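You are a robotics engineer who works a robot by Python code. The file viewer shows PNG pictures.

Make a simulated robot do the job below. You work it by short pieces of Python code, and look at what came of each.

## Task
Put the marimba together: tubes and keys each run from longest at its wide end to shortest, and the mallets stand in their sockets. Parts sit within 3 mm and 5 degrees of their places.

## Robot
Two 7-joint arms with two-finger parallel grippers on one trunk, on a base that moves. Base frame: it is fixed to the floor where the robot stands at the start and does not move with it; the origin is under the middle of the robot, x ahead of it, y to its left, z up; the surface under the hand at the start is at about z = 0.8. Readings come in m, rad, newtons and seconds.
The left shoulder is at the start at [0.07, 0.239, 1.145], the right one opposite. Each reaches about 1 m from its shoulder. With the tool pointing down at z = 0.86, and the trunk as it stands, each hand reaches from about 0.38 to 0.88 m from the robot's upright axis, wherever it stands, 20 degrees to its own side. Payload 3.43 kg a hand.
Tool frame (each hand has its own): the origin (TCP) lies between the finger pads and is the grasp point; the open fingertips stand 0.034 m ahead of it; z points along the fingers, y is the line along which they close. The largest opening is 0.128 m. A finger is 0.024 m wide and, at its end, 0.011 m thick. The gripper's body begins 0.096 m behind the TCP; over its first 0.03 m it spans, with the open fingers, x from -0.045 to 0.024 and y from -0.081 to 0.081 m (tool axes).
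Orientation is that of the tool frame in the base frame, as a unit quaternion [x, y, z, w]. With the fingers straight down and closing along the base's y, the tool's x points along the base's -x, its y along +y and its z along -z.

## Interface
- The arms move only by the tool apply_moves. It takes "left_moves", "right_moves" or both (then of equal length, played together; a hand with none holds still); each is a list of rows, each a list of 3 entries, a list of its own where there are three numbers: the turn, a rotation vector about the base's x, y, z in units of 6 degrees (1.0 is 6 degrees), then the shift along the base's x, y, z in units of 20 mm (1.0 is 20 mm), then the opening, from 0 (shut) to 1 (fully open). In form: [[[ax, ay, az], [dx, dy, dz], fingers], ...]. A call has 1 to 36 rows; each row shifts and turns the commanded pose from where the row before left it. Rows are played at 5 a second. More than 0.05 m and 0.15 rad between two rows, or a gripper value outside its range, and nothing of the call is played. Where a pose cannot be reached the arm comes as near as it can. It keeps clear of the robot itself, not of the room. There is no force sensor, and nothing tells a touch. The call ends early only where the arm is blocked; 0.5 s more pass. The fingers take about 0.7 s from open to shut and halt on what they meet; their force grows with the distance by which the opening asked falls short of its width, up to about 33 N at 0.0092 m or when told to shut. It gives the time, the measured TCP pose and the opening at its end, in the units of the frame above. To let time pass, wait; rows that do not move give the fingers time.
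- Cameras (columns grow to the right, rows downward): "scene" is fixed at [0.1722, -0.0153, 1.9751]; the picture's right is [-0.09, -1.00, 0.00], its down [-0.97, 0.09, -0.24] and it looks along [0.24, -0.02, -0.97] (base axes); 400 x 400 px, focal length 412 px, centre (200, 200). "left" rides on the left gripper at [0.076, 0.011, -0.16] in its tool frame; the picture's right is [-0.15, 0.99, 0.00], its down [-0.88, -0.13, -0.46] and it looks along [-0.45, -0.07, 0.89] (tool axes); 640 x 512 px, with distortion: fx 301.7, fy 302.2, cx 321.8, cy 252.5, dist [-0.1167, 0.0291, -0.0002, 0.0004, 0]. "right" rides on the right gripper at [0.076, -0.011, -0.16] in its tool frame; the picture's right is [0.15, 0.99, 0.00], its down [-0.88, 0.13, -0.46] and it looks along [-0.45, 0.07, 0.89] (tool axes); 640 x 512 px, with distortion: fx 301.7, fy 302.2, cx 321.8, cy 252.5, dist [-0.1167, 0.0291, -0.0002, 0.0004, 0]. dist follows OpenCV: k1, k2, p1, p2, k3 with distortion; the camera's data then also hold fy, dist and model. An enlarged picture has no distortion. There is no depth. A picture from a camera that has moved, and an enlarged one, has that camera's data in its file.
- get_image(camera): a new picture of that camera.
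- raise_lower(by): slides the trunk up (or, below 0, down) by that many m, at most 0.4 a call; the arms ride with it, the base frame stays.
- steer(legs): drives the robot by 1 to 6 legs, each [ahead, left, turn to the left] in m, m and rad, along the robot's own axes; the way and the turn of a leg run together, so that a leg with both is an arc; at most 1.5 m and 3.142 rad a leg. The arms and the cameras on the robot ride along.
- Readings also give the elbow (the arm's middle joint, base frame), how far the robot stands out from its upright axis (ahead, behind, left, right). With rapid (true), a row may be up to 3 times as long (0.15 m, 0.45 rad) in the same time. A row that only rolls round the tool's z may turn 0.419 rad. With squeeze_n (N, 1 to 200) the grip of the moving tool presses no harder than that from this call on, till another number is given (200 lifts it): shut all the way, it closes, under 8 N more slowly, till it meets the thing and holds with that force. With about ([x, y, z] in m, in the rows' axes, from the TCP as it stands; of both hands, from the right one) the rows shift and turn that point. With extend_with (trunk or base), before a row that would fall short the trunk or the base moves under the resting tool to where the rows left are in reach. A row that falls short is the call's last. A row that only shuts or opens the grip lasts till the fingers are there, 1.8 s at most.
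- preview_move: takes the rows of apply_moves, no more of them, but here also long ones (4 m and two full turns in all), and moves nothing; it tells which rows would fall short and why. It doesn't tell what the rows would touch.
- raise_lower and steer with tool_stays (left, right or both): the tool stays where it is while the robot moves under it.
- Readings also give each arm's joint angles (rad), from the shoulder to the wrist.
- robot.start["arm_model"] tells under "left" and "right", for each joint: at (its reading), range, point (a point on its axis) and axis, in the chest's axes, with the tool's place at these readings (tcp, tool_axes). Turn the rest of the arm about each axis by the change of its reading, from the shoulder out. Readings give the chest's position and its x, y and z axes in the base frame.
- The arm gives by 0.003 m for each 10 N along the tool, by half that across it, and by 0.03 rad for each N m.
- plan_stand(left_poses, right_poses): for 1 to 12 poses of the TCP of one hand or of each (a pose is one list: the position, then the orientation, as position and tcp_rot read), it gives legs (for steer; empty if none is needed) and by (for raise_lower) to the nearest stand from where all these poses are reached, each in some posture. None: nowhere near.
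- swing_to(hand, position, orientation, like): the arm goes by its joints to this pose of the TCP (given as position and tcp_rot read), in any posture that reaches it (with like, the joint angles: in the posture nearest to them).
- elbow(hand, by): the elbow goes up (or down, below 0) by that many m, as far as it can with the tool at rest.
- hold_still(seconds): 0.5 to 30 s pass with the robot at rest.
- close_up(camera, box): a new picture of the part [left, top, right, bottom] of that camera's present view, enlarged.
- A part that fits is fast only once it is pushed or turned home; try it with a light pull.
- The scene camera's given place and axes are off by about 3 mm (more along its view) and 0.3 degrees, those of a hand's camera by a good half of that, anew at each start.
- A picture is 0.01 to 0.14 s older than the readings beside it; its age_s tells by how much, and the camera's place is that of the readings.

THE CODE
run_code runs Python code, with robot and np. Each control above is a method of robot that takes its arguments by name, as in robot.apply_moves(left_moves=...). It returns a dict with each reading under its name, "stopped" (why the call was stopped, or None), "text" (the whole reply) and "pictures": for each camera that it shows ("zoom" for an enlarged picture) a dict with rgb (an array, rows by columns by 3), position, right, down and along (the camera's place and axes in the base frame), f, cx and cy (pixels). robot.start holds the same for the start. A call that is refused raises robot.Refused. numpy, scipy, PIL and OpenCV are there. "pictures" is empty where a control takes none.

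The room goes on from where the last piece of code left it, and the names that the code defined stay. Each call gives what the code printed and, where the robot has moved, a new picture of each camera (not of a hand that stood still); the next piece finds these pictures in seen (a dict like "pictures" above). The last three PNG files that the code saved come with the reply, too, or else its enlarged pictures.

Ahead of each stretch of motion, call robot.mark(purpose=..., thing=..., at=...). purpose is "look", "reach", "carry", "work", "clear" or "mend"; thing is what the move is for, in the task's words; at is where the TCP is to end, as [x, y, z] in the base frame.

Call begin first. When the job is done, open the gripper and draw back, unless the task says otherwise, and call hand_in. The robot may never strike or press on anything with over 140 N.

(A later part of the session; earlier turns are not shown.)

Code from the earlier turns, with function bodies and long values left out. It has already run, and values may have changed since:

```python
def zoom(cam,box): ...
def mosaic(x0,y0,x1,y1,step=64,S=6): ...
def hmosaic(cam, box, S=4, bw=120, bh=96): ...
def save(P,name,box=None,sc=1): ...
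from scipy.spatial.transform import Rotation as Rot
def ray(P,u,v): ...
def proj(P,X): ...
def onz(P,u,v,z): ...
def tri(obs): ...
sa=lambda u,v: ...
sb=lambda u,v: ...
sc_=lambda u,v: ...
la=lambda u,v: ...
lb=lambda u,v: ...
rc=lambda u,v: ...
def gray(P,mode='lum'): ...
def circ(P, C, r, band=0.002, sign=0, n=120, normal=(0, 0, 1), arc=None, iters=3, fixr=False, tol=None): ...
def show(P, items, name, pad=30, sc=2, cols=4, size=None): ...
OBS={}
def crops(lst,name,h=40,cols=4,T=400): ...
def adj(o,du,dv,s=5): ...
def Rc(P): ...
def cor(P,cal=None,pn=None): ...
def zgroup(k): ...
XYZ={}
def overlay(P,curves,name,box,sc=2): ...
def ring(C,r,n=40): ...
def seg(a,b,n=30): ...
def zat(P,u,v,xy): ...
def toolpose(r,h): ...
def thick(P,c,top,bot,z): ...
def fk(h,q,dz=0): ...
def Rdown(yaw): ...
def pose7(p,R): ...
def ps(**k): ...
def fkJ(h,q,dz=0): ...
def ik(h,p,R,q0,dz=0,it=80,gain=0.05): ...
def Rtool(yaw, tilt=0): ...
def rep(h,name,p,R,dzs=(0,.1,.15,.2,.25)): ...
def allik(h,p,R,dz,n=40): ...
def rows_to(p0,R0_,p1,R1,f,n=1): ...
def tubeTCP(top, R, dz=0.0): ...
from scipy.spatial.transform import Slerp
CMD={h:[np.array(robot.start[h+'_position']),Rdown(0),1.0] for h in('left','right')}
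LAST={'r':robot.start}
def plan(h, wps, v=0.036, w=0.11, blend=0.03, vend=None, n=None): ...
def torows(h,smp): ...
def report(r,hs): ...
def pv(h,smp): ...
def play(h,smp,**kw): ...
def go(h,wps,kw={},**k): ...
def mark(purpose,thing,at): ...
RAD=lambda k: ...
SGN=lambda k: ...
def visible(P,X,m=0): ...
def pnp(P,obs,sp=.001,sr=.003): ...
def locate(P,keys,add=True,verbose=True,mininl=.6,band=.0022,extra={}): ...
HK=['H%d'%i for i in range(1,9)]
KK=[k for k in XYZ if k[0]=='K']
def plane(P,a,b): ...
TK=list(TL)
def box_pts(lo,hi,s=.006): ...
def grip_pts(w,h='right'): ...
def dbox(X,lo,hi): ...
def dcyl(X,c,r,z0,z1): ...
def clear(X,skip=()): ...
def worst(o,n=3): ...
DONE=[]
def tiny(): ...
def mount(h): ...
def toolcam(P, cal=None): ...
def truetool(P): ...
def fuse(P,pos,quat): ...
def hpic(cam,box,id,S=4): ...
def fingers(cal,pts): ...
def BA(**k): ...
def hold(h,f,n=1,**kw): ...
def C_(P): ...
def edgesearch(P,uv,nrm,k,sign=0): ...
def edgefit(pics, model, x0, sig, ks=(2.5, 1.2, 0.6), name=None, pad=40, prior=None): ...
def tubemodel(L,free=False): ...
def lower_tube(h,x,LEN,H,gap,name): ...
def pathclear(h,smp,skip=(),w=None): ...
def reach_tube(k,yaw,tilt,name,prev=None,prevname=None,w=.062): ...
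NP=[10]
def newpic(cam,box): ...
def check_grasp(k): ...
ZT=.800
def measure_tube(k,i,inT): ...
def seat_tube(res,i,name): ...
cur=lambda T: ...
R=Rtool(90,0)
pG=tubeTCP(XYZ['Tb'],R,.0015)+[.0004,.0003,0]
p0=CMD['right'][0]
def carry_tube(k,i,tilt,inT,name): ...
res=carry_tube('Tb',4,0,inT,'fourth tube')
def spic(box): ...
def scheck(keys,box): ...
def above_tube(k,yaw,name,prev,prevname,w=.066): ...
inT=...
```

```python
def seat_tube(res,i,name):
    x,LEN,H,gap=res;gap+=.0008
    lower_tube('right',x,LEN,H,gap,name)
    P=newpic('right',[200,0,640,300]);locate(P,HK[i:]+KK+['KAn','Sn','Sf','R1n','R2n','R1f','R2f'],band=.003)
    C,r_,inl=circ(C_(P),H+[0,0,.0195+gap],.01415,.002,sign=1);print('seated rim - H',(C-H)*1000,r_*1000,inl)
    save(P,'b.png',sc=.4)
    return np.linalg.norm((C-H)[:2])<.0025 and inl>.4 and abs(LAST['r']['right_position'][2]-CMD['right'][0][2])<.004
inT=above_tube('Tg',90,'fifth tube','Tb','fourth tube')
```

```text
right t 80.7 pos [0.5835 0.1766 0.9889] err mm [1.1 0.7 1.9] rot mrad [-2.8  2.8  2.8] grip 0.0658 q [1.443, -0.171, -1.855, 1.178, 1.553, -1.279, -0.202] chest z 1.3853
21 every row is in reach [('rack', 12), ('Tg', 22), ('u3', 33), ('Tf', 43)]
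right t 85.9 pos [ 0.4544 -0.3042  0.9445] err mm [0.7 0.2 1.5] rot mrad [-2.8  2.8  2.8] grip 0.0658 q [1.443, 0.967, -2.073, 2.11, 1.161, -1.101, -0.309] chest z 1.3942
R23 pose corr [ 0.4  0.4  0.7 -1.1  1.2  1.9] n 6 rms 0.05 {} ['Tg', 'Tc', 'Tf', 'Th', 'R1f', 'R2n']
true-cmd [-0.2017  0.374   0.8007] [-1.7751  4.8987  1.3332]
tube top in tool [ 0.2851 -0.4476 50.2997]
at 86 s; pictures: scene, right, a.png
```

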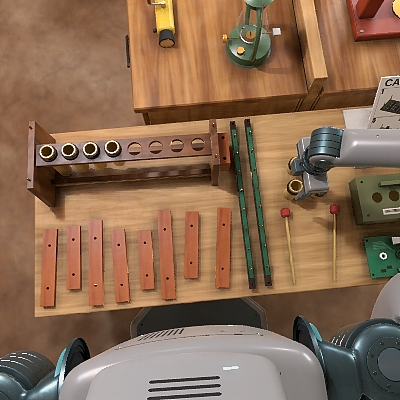

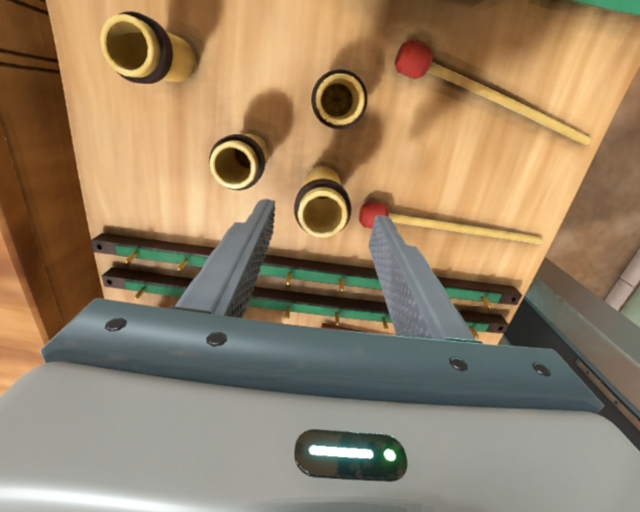

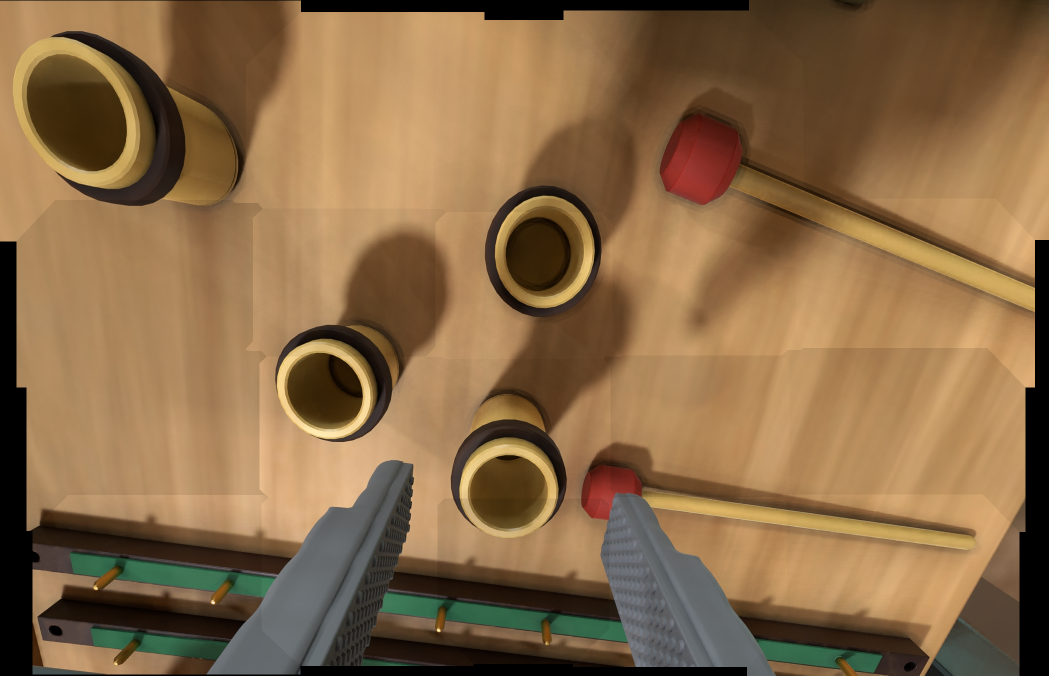

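```python
PICS={o[0]['id']:o[0] for k in OBS for o in OBS[k]}
def take_tube(k,i,inT,name):
    p0,R,_=CMD['right'];want=np.array([0,0,.0148]);d=R@(inT-want)
    assert np.linalg.norm(d[:2])<.006
    mark('reach',name,p0+d);go('right',[(p0+d,R,None)],v=.014)
    assert abs(LAST['r']['right_position'][2]-CMD['right'][0][2])<.004
    return carry_tube(k,i,0,want,name)
res=take_tube('Tg',5,inT,'fifth tube')
```

```text
right t 87.3 pos [ 0.4546 -0.3038  0.9079] err mm [0.4 0.9 0.4] rot mrad [-2.8  2.8  2.8] grip 0.0658 q [1.379, 0.932, -2.094, 2.042, 1.11, -1.044, -0.304] chest z 1.3974
right t 88.4 pos [ 0.4546 -0.3033  0.9083] err mm [0.4 1.4 0.8] rot mrad [-4.2  4.2  1.4] grip 0.0411 q [1.379, 0.93, -2.094, 2.044, 1.11, -1.045, -0.302] chest z 1.3973
23 every row is in reach [('rack', 10), ('u4', 17), ('Tf', 36), ('Th', 38)] [('Tf', 26), ('Th', 58), ('u4', 72), ('table', 80)]
right t 94.1 pos [0.5801 0.12   1.0675] err mm [-0.4  1.4 -0.9] rot mrad [ 1.4 -1.4  2.8] grip 0.0411 q [1.595, -0.016, -1.843, 1.429, 1.63, -1.3, -0.138] chest z 1.3923
R24 pose corr [ 0.1 -0.3  0.2  0.6  1.6  1.3] n 14 rms 0.08 {'H6': array([ 0.03, -0.28])} ['H6', 'H7', 'KCf', 'KCn', 'KDf', 'KDn', 'KEf', 'KEn', 'KFf', 'KFn', 'KGf', 'KGn', 'KHf', 'KHn']
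true-cmd [-0.4017  1.1098 -0.8922] [0.6536 0.645  2.0877]
top-H [ -0.8225  -0.8707 103.8834] bot-H [-0.9528 -0.496  10.3518] tilt [ 1.3928 -4.0057] 0.928 125 sd [0.0499 0.11   0.247  0.6577 0.9967]
finger corner below top 20.451878044088737
at 94 s; pictures: scene, right, b.png, a.png
```

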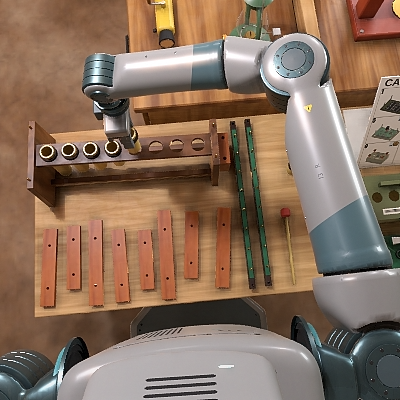

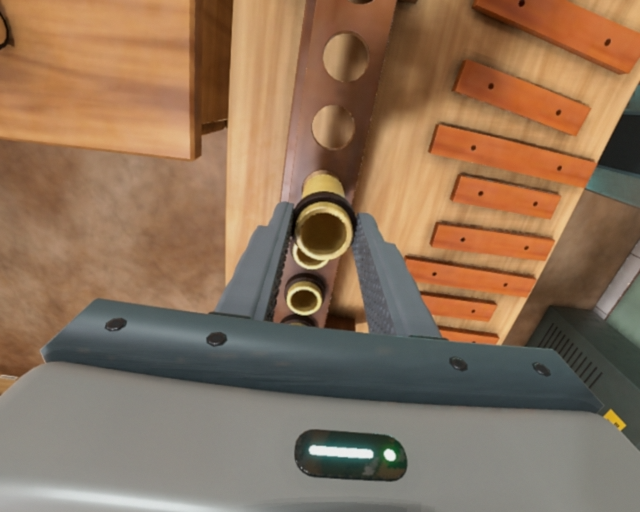

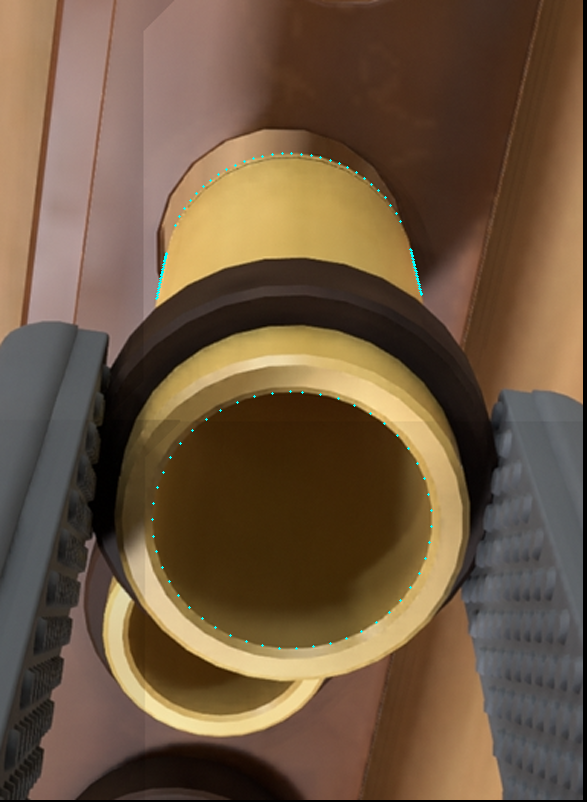

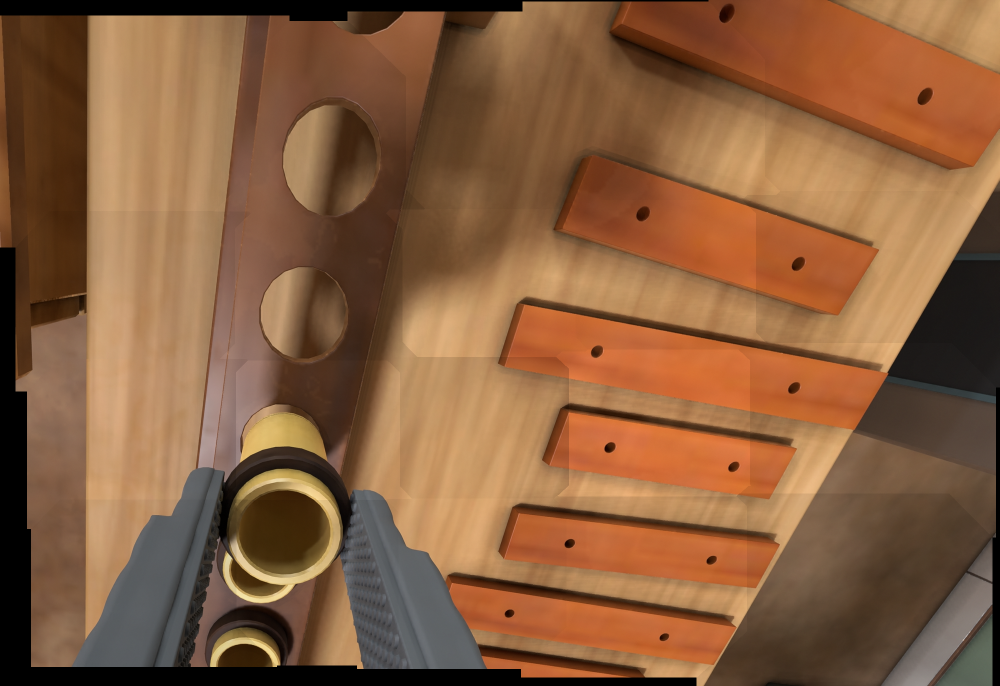

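```python
if seat_tube(res,5,'fifth tube'):
    inT=above_tube('Tc',62,'sixth tube','Tg','fifth tube')
```

```text
right t 96.5 pos [0.5824 0.1201 0.9882] err mm [1.1 0.6 1.2] rot mrad [ 1.4 -1.4  2.8] grip 0.0411 q [1.489, -0.044, -1.915, 1.353, 1.557, -1.216, -0.159] chest z 1.3879
R25 pose corr [ 0.3  0.7 -0.   0.   2.2  1.6] n 11 rms 0.06 {} ['H6', 'H7', 'KCf', 'KDf', 'KDn', 'KEf', 'KEn', 'KFf', 'KFn', 'KGf', 'KGn']
seated rim - H [ 0.1828  0.6644 21.9519] 14.37600933776511 0.8583333333333333
right t 97.0 pos [0.5817 0.1192 0.9871] err mm [ 0.4 -0.3  0.1] rot mrad [0.  0.  2.8] grip 0.0665 q [1.487, -0.042, -1.916, 1.351, 1.557, -1.216, -0.161] chest z 1.3879
22 every row is in reach [('rack', 11), ('Tc', 22), ('u4', 33), ('card', 36)]
right t 102.0 pos [ 0.5973 -0.3978  0.9302] err mm [-0.4  0.5  1.2] rot mrad [-1.   1.7  0.1] grip 0.0665 q [1.44, 0.906, -2.005, 1.564, 1.482, -1.035, -0.382] chest z 1.3942
R26 pose corr [ 0.2  0.   0.1 -0.3  0.2  1.3] n 2 rms 0.01 {} ['Tc', 'Th']
true-cmd [-0.6145  0.6494  1.1332] [-0.7508  2.4755 -0.9044]
tube top in tool [ 0.1917 -0.9405 50.632 ]
at 102 s; pictures: scene, right, b.png, a.png
```

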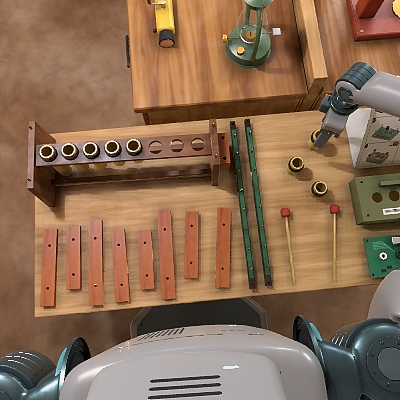

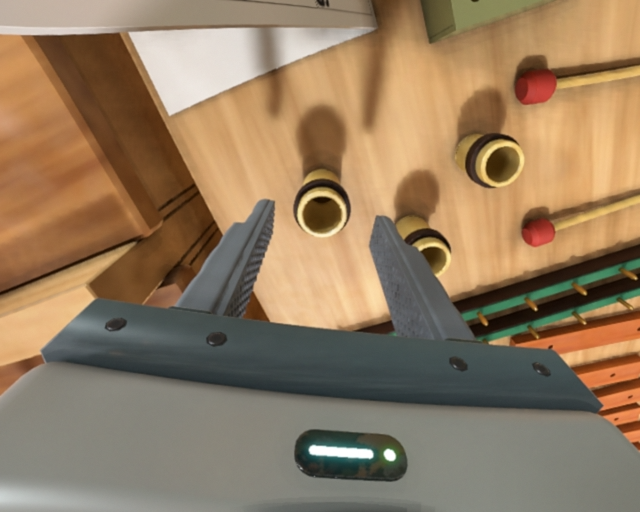

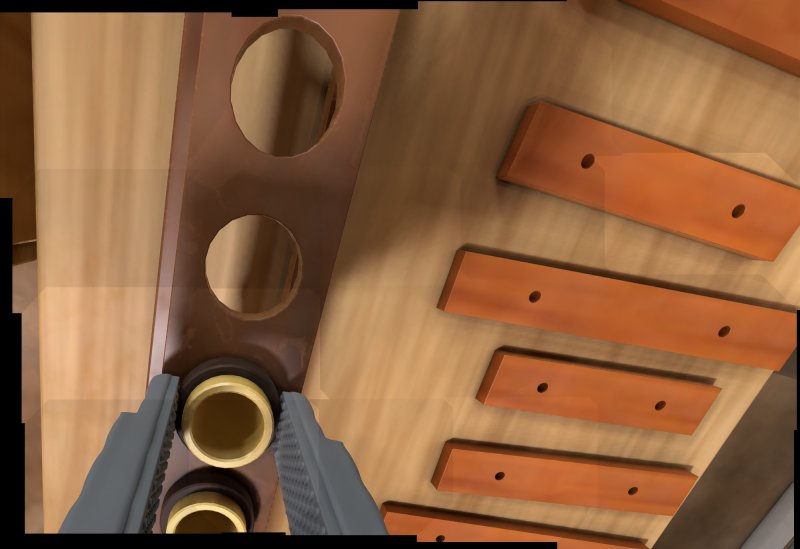

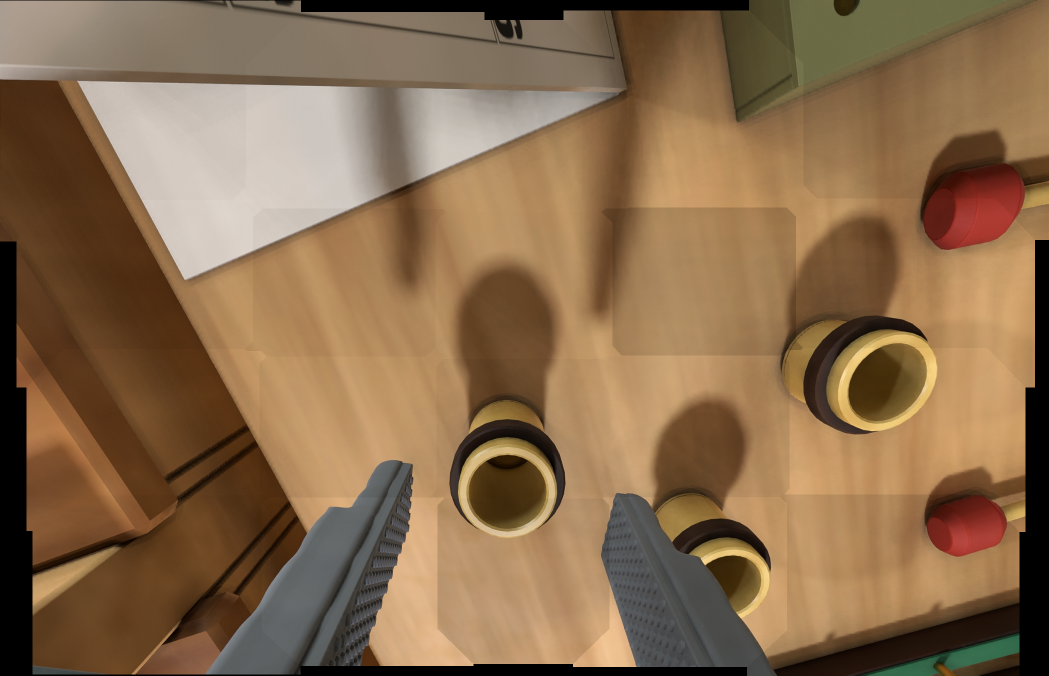

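```python
res=take_tube('Tc',6,inT,'sixth tube')
```

```text
right t 103.4 pos [ 0.6001 -0.3975  0.8932] err mm [1.7 1.4 0. ] rot mrad [0.7 2.7 0.1] grip 0.0665 q [1.372, 0.874, -2.0, 1.497, 1.466, -0.984, -0.4] chest z 1.3942
right t 104.7 pos [ 0.6    -0.3974  0.8932] err mm [1.6 1.5 0. ] rot mrad [-2.1  3.4  0.1] grip 0.0428 q [1.37, 0.874, -1.998, 1.499, 1.463, -0.984, -0.396] chest z 1.3943
23 every row is in reach [('rack', 10), ('u5', 17), ('pins', 43), ('narrow', 55)] [('card', 35), ('Tf', 46), ('u5', 59), ('table', 66)]
right t 109.8 pos [0.5792 0.0641 1.0548] err mm [-0.   1.5  0.5] rot mrad [ 2.8 -0.  -5.7] grip 0.0428 q [1.587, 0.11, -1.869, 1.559, 1.587, -1.267, -0.122] chest z 1.3945
R27 pose corr [ 0.6 -0.5 -0.5 -0.4  2.   0.7] n 12 rms 0.03 {} ['H7', 'H8', 'KDf', 'KDn', 'KEf', 'KEn', 'KFf', 'KFn', 'KGf', 'KGn', 'KHf', 'KHn']
true-cmd [-1.0618  0.5861  0.1523] [ 3.2307  2.1409 -5.6006]
top-H [-1.6306 -0.7629 90.7418] bot-H [-1.2021 -0.2979 11.2558] tilt [-5.3904 -5.8489] 0.9640287769784173 139 sd [0.0355 0.0952 0.2118 0.5752 1.03  ]
finger corner below top 20.3419862423683
at 110 s; pictures: scene, right, b.png, a.png
```

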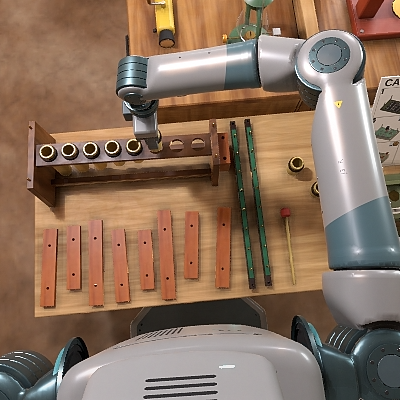

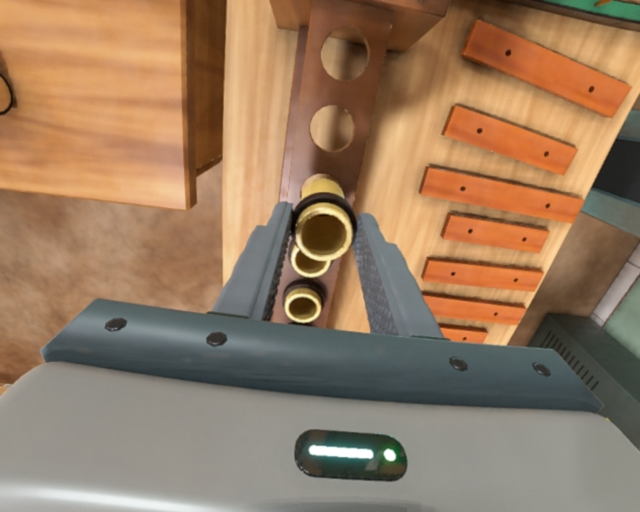

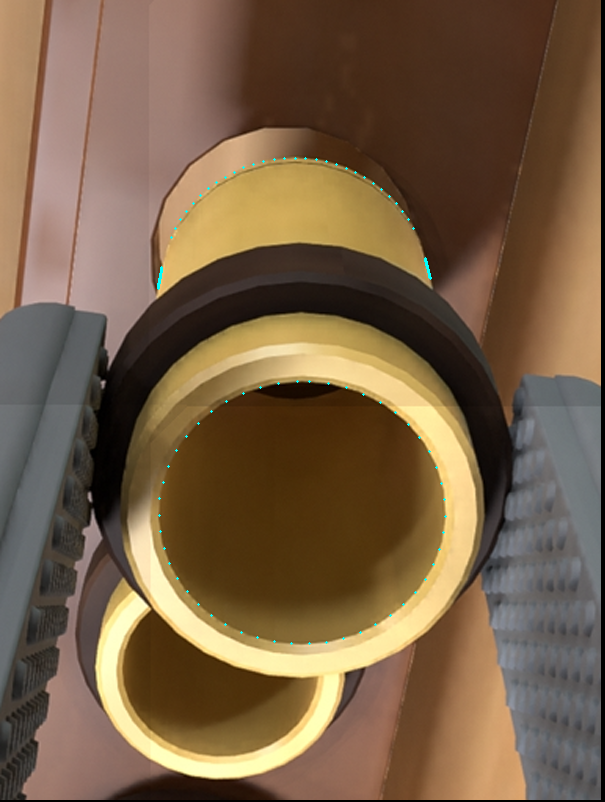

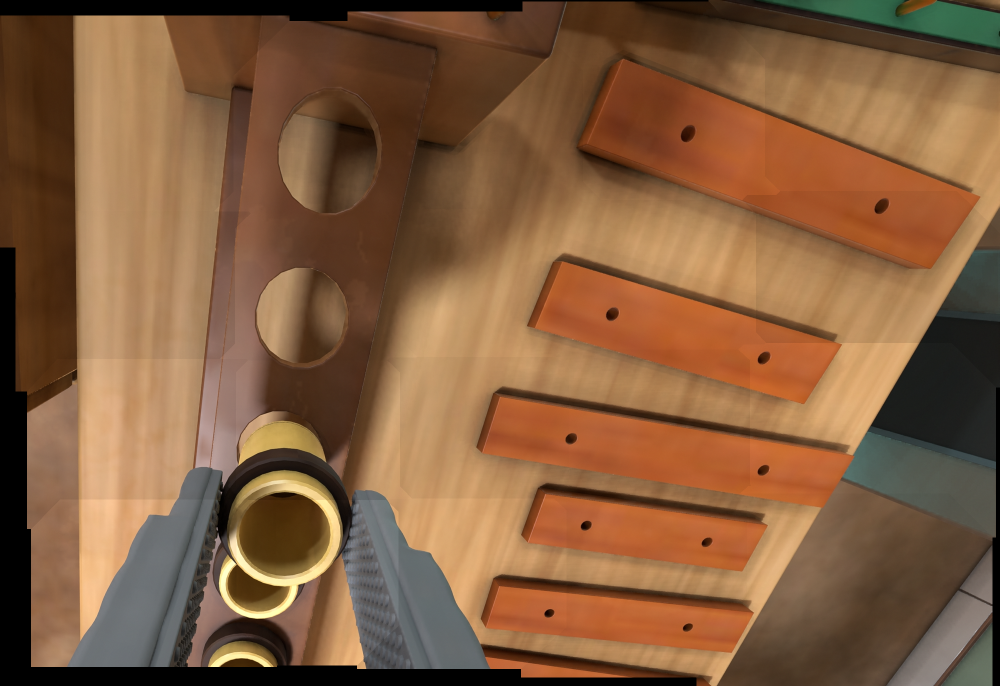

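```python
if seat_tube(res,6,'sixth tube'):
    inT=above_tube('Tf',90,'seventh tube','Tc','sixth tube')
```

```text
right t 111.9 pos [0.5801 0.0651 0.9861] err mm [-0.8  1.8  0.2] rot mrad [ 2.8 -2.8 -5.7] grip 0.0428 q [1.478, 0.087, -1.911, 1.482, 1.501, -1.21, -0.14] chest z 1.3945
R28 pose corr [-0.7 -0.6 -0.5 -0.5  3.3  1. ] n 10 rms 0.04 {} ['H8', 'KDf', 'KDn', 'KEf', 'KEn', 'KFf', 'KFn', 'KGf', 'KGn', 'KHf']
seated rim - H [ 0.4872  0.7065 21.842 ] 14.213172108300009 1.0
right t 112.5 pos [0.5801 0.0649 0.986 ] err mm [-0.8  1.6  0.1] rot mrad [-5.7  0.  -5.7] grip 0.0655 q [1.478, 0.082, -1.913, 1.477, 1.503, -1.218, -0.141] chest z 1.3945
18 every row is in reach [('rack', 11), ('Tf', 22), ('u5', 34), ('pins', 45)]
right t 116.9 pos [ 0.5276 -0.3238  0.9187] err mm [0.7 1.1 1.8] rot mrad [-5.7  0.  -5.7] grip 0.0655 q [1.442, 0.888, -2.077, 1.847, 1.29, -1.021, -0.504] chest z 1.3928
R29 pose corr [ 0.5 -0.4 -0.2  0.9  0.9  0.4] n 2 rms 0.01 {} ['Tf', 'Th']
true-cmd [-0.0146  0.5747  1.4868] [-6.7398  0.8476 -5.9725]
tube top in tool [ 0.2308 -0.0603 50.9895]
at 117 s; pictures: scene, right, b.png, a.png
```

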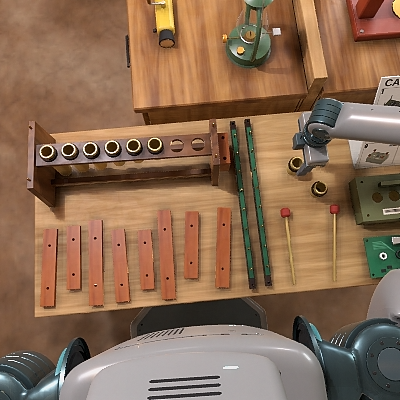

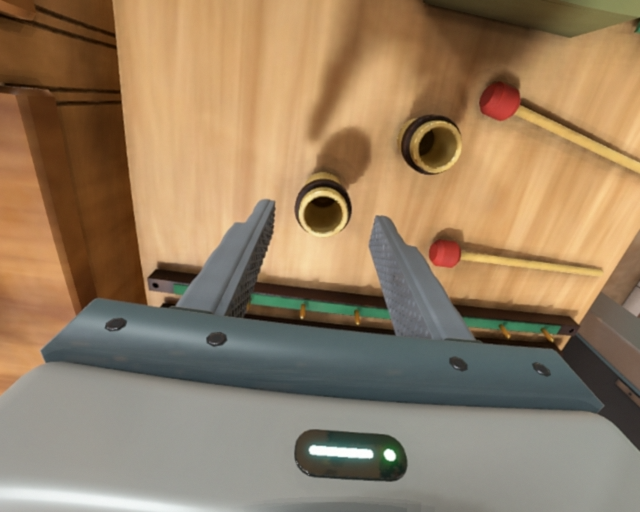

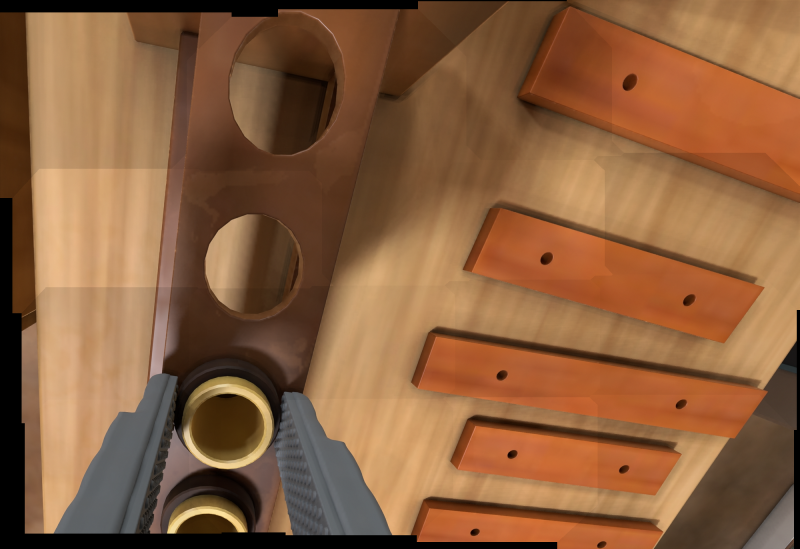

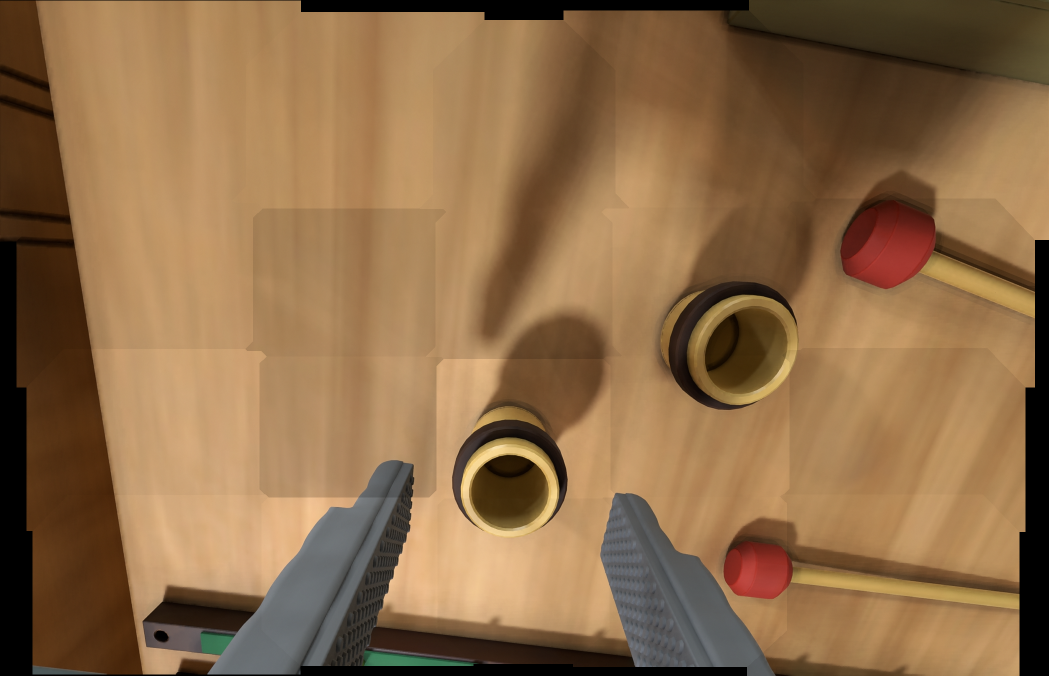

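```python
res=take_tube('Tf',7,inT,'seventh tube')
```

```text
right t 118.3 pos [ 0.5277 -0.3252  0.8825] err mm [ 0.8 -0.1  1.7] rot mrad [-5.7  0.  -5.7] grip 0.0655 q [1.384, 0.853, -2.098, 1.782, 1.257, -0.96, -0.503] chest z 1.3933
right t 119.4 pos [ 0.5276 -0.3249  0.8829] err mm [0.7 0.2 2.1] rot mrad [-2.8  2.8 -5.7] grip 0.0418 q [1.384, 0.855, -2.094, 1.78, 1.262, -0.96, -0.508] chest z 1.3933
19 every row is in reach [('rack', 10), ('u6', 17), ('pins', 42), ('Th', 55)] [('Th', 41), ('u6', 50), ('table', 53), ('rack', 58)]
right t 123.6 pos [0.577  0.0075 1.0426] err mm [-0.9  0.9  0.3] rot mrad [-0.  -2.8 -5.7] grip 0.0418 q [1.592, 0.225, -1.911, 1.656, 1.559, -1.232, -0.136] chest z 1.3949
R30 pose corr [-0.7  0.1 -1.1  0.8  4.1  1.4] n 11 rms 0.05 {} ['H8', 'KEf', 'KEn', 'KFf', 'KFn', 'KGf', 'KGn', 'KHf', 'KHn', 'Sn', 'Sf']
true-cmd [-0.5945  0.2202  1.2851] [-0.9015  2.1194 -4.4971]
top-H [-0.5174 -3.2397 85.9401] bot-H [-0.1615 -2.8258 18.4993] tilt [-5.2772 -6.1368] 0.7844827586206896 116 sd [0.0646 0.149  0.3541 1.3113 1.7269]
finger corner below top 26.42501109691825
at 124 s; pictures: scene, right, b.png, a.png
```

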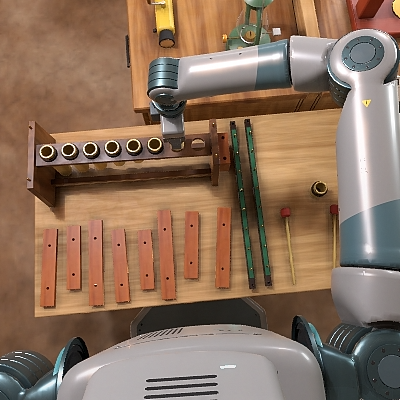

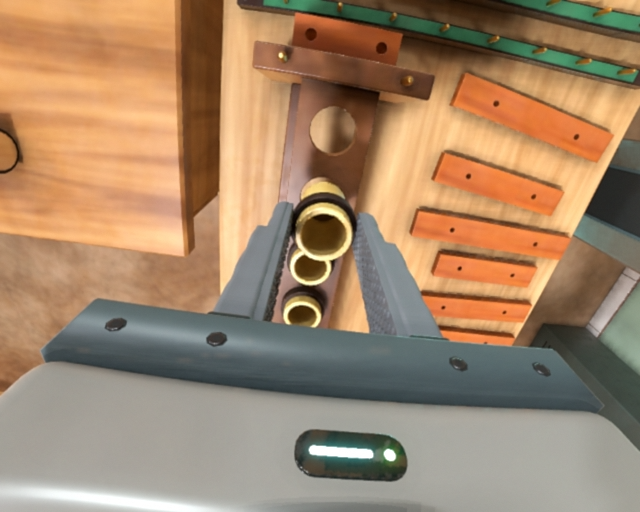

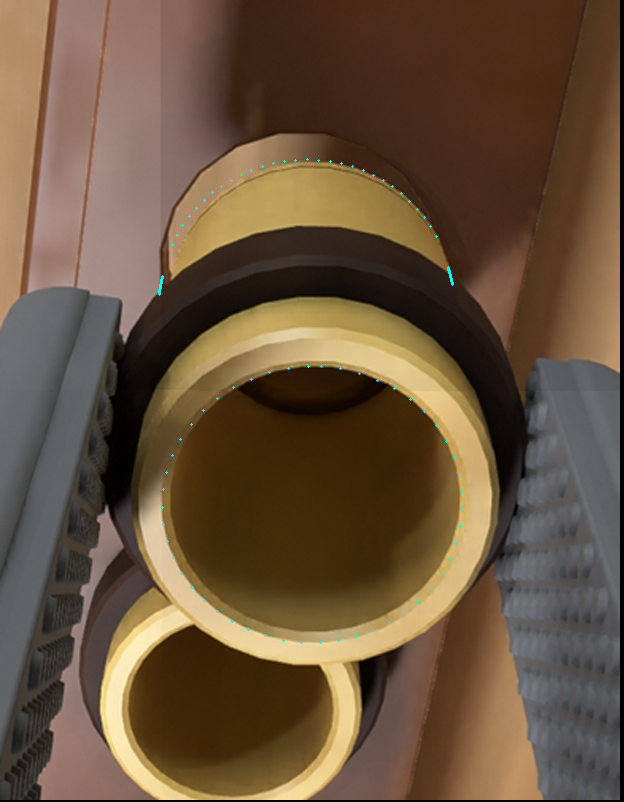

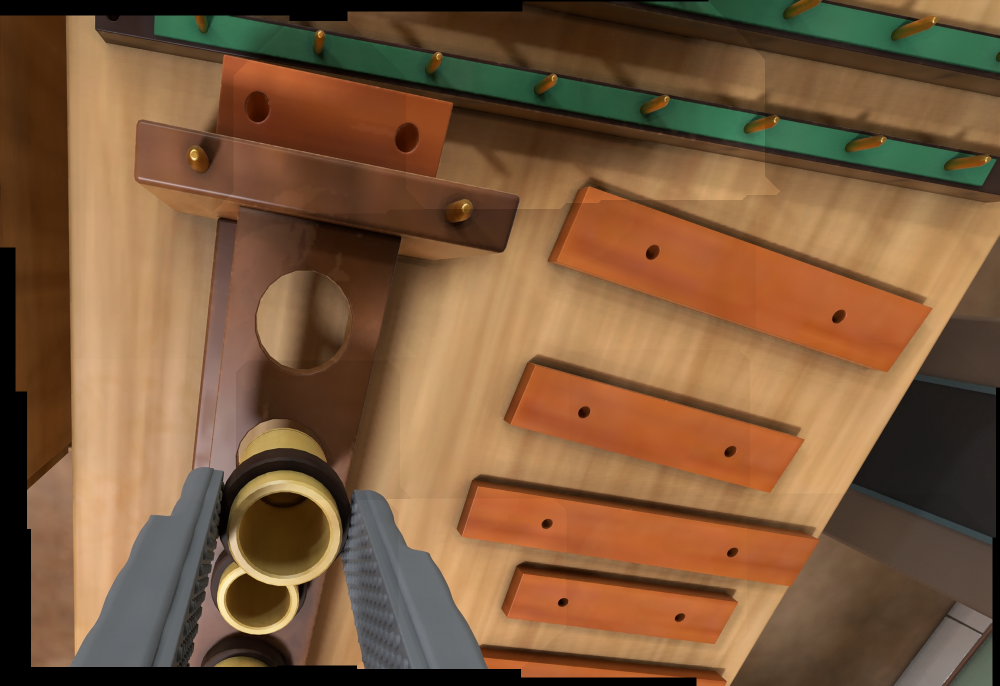

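```python
_tm=tubemodel
def tubemodel(L,free=False):
    m=_tm(L,free)
    return m if L>.075 else (lambda x,P:m(x,P)[2:])
def refit_tube(P,k,i,inT=np.array([0,0,.0148])):
    LEN=XYZ[k][2]-ZT;H=XYZ['H%d'%i];p,R=truetool(P)
    x,sd,inl,n=edgefit([C_(P)],tubemodel(LEN),[*(p+R@inT),0,0],[.002,.002,.00003,.005,.005],ks=(1.5,.6),name='b.png',pad=100)
    bot=x[:3]-np.array([x[3],x[4],1])*LEN
    print('top-H',(x[:3]-H)*1000,'bot-H',(bot-H)*1000,'tilt',x[3:]*1000,inl,n)
    return x,LEN,H,.001
PICS={o[0]['id']:o[0] for k in OBS for o in OBS[k]}
res=refit_tube(PICS['R30'],'Tf',7)
save(PICS['R30'],'a.png',[400,80,1000,520],2)
```

```text
top-H [-1.1529 -0.7474 78.7357] bot-H [-1.1651 -0.9532 11.2949] tilt [0.1812 3.0513] 0.9605263157894737 76
at 124 s; pictures: b.png, a.png
```

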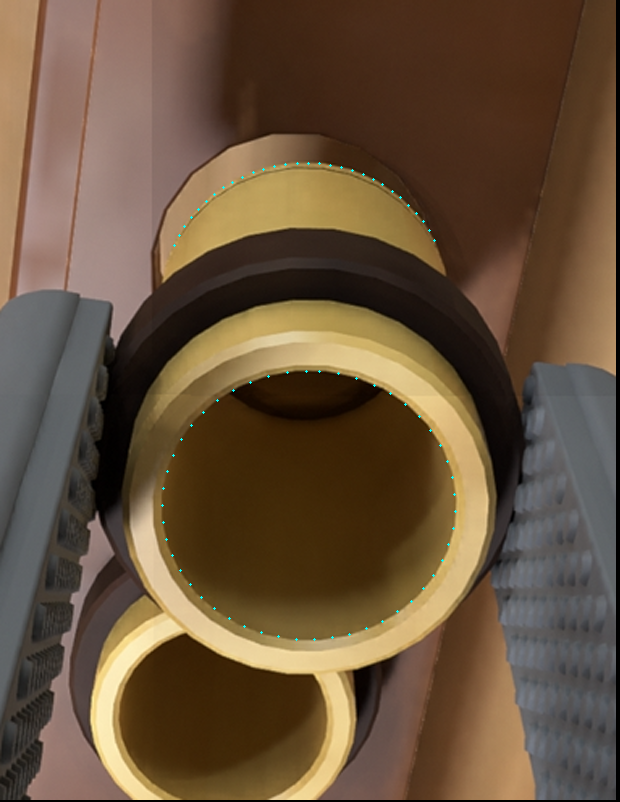

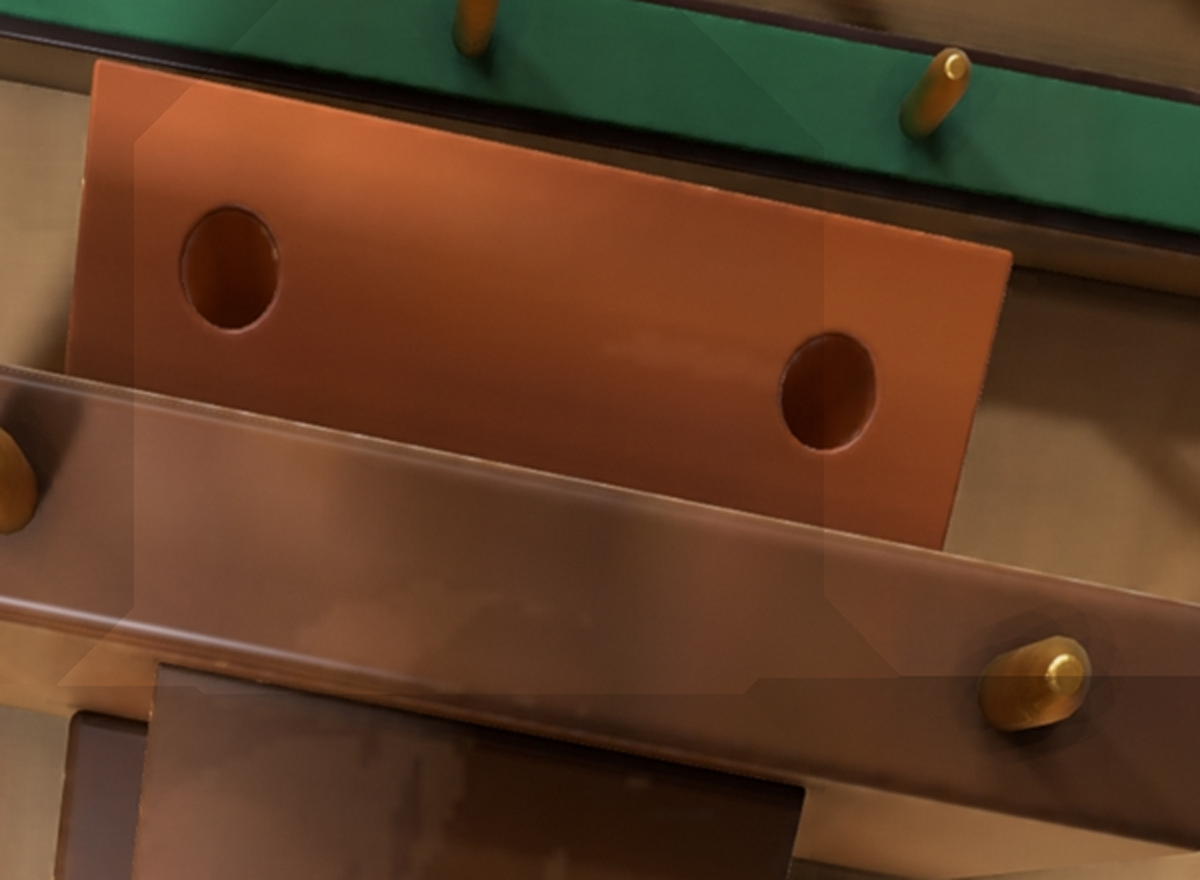

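```python
if seat_tube(res,7,'seventh tube'):
    inT=above_tube('Th',90,'shortest tube','Tf','seventh tube')
```

```text
right t 125.7 pos [0.5809 0.0071 0.9861] err mm [ 1.9 -0.2  0.7] rot mrad [-0.  -2.8 -5.7] grip 0.041 q [1.513, 0.201, -1.958, 1.588, 1.497, -1.169, -0.152] chest z 1.3935
R31 pose corr [-0.5  0.7  1.   0.1  3.5  0.5] n 11 rms 0.04 {} ['H8', 'KEf', 'KEn', 'KFf', 'KFn', 'KGf', 'KGn', 'KHf', 'KHn', 'Sn', 'Sf']
seated rim - H [ 1.2943  0.2968 21.3   ] 14.127921354475241 0.9833333333333333
right t 126.3 pos [0.5791 0.0067 0.9862] err mm [ 0.1 -0.6  0.8] rot mrad [-1.4  1.4 -5.7] grip 0.0661 q [1.513, 0.201, -1.96, 1.588, 1.499, -1.171, -0.154] chest z 1.3935
19 every row is in reach [('rack', 10), ('Th', 22), ('u6', 33), ('pins', 51)]
right t 131.0 pos [ 0.4518 -0.3834  0.9063] err mm [-0.4 -0.5  1.4] rot mrad [ 0.   0.  -5.7] grip 0.0661 q [1.431, 1.086, -2.149, 1.998, 1.162, -0.976, -0.506] chest z 1.3923
R32 pose corr [ 0.5  0.5  0.1 -1.   0.9  0.1] n 1 rms 0.01 {} ['Th']
true-cmd [-0.8678 -0.7836  1.4493] [ 0.7082  1.3195 -5.1273]
tube top in tool [-0.7521 -0.9311 50.9487]
at 131 s; pictures: scene, right, b.png, a.png
```

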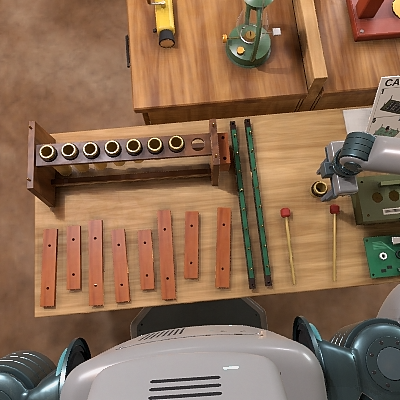

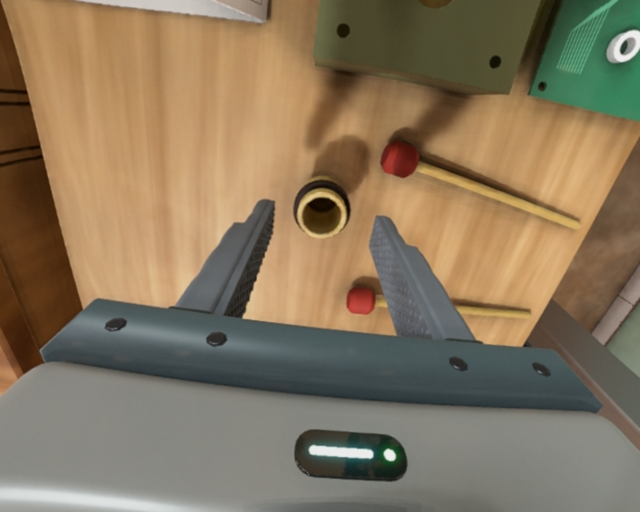

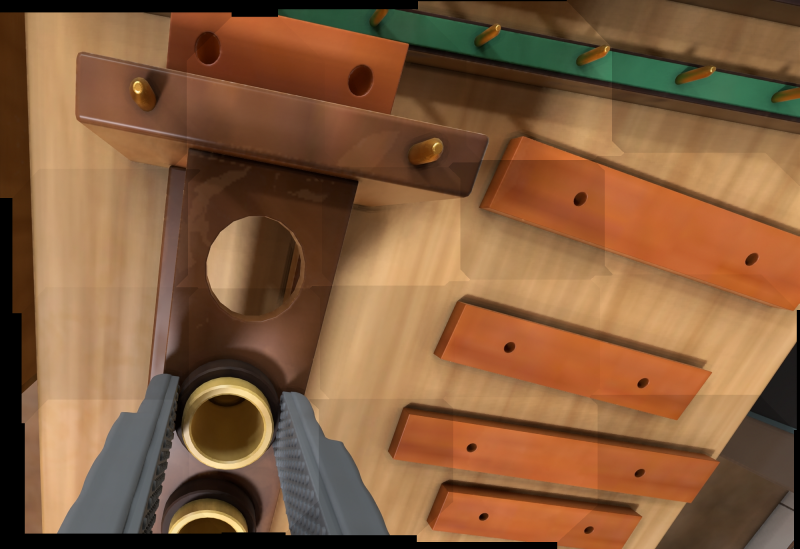

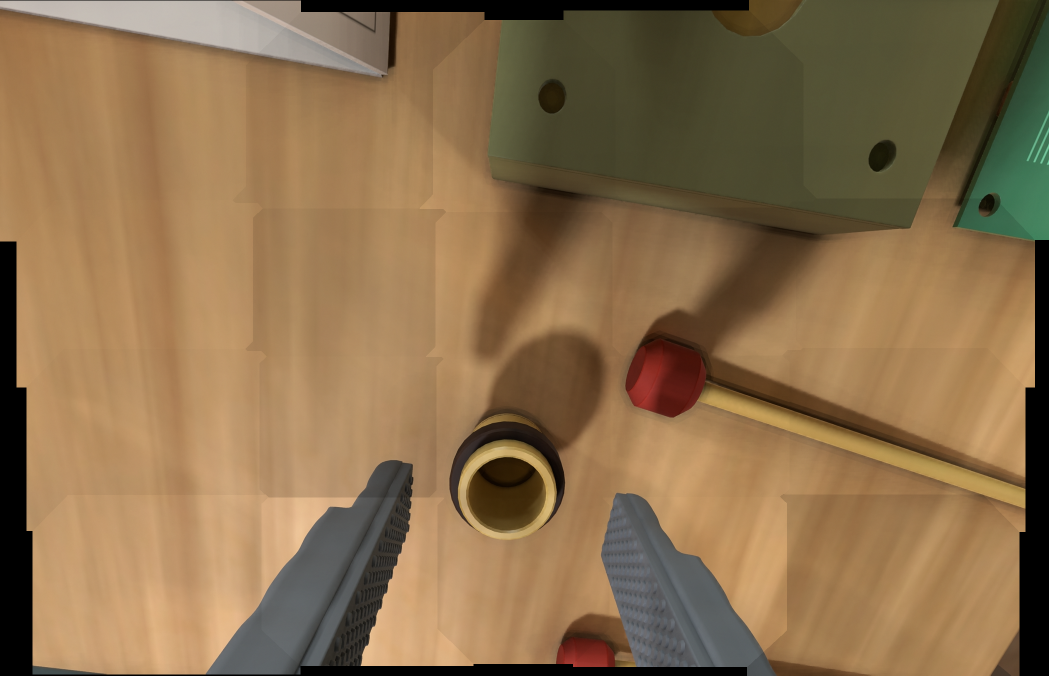

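```python
res=take_tube('Th',8,inT,'shortest tube')
PICS={o[0]['id']:o[0] for k in OBS for o in OBS[k]}
res=refit_tube(PICS['R%d'%NP[0]],'Th',8)
```

```text
right t 132.4 pos [ 0.4539 -0.3817  0.8696] err mm [0.8 0.5 0.9] rot mrad [ 1.4  1.4 -5.7] grip 0.0661 q [1.353, 1.042, -2.147, 1.929, 1.122, -0.918, -0.49] chest z 1.3923
right t 133.4 pos [ 0.4538 -0.3816  0.8697] err mm [0.7 0.6 1. ] rot mrad [-1.4  4.2 -5.7] grip 0.0419 q [1.353, 1.04, -2.147, 1.927, 1.124, -0.92, -0.492] chest z 1.3923
20 every row is in reach [('rack', 10), ('narrow', 14), ('u7', 17), ('pins', 40)] [('pins', 32), ('narrow', 37), ('table', 41), ('u7', 41)]
right t 138.0 pos [ 0.578  -0.0476  1.0318] err mm [1.4 1.8 1.6] rot mrad [ 1.4 -1.4 -5.7] grip 0.0419 q [1.571, 0.349, -1.909, 1.73, 1.51, -1.232, -0.175] chest z 1.3921
R33 pose corr [-0.2 -0.8  1.   0.1  2.8  0.3] n 9 rms 0.09 {'Sn': array([-0.26,  0.09])} ['KEf', 'KFf', 'KFn', 'KGf', 'KGn', 'KHf', 'KHn', 'Sn', 'Sf']
true-cmd [0.7237 1.2512 0.301 ] [ 1.0512  0.9633 -4.4337]
top-H [ 0.7159 -2.9567 72.0538] bot-H [ 0.6658 -1.7156 16.6627] tilt [  0.9045 -22.4056] 0.8484848484848485 66 sd [0.0751 0.1717 0.3944 3.1227 2.003 ]
finger corner below top 25.5742503816944
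top-H [ 0.0548 -0.8265 65.7046] bot-H [-0.2741 -0.6963 10.3136] tilt [ 5.939  -2.3507] 0.8378378378378378 74
at 138 s; pictures: scene, right, a.png, b.png
```

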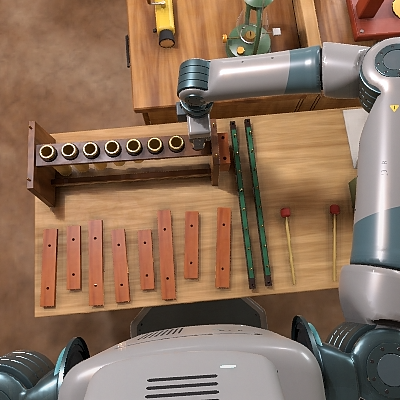

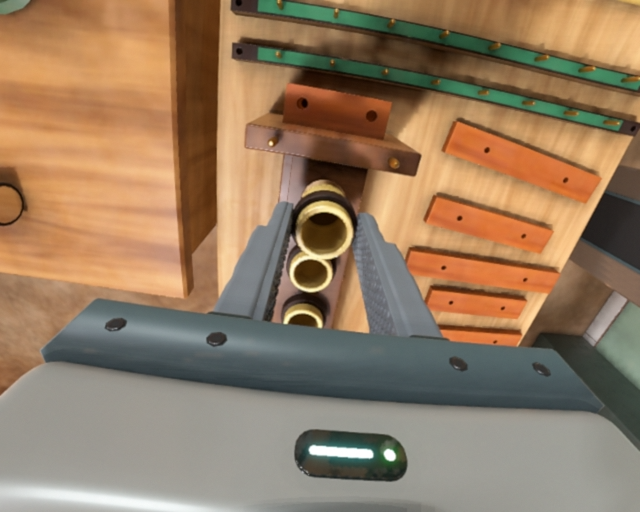

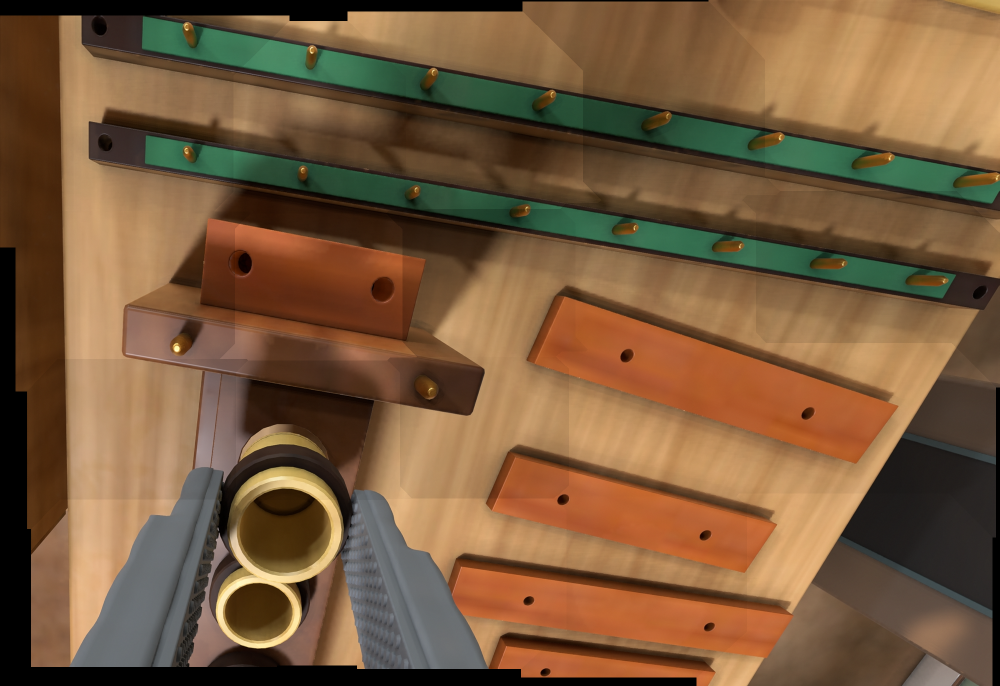

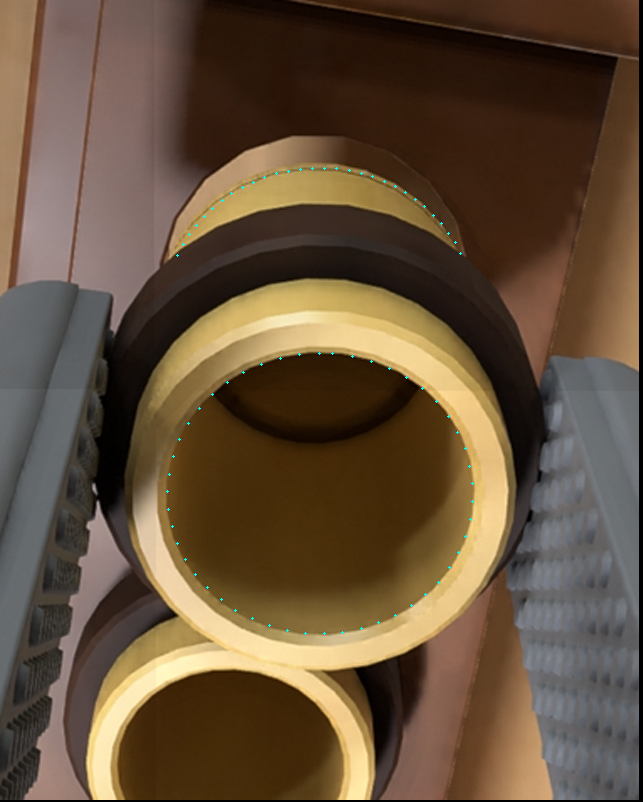

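```python
ok=seat_tube(res,8,'shortest tube');print(ok)
import time;t0=time.time()
PICS={o[0]['id']:o[0] for k in OBS for o in OBS[k]}
def tipcrops(P_list,keys,name,h=20,cols=4):
    lst=[]
    for P in P_list:
        for k in keys:
            Q=cor(P)
            if visible(Q,XYZ[k],10):lst.append((P,*proj(Q,XYZ[k])));print(len(lst)-1,P['id'],k)
    crops(lst,name,h=h,cols=cols);return lst
lst=tipcrops([PICS['R30'],PICS['R33'],PICS['R4'],PICS['L2']],['PNn','PNf','PWn','PWf'],'a.png')
```

```text
right t 139.9 pos [ 0.5762 -0.0482  0.9876] err mm [-0.3  0.4  1.3] rot mrad [ 1.4 -1.4 -2.8] grip 0.0419 q [1.501, 0.333, -1.932, 1.688, 1.449, -1.194, -0.176] chest z 1.3921
R34 pose corr [-0.7  0.2  0.5 -0.1  2.2  1.8] n 9 rms 0.08 {} ['KFf', 'KFn', 'KGf', 'KGn', 'KHf', 'KHn', 'Sn', 'Sf', 'R1f']
seated rim - H [-0.4873  0.7568 21.3   ] 14.830598964907503 0.6083333333333333
True
0 R30 PNn
1 R30 PNf
2 R33 PNn
3 R33 PNf
4 R4 PWn
5 R4 PWf
6 L2 PWn
7 L2 PWf
at 140 s; pictures: scene, right, b.png, a.png
```

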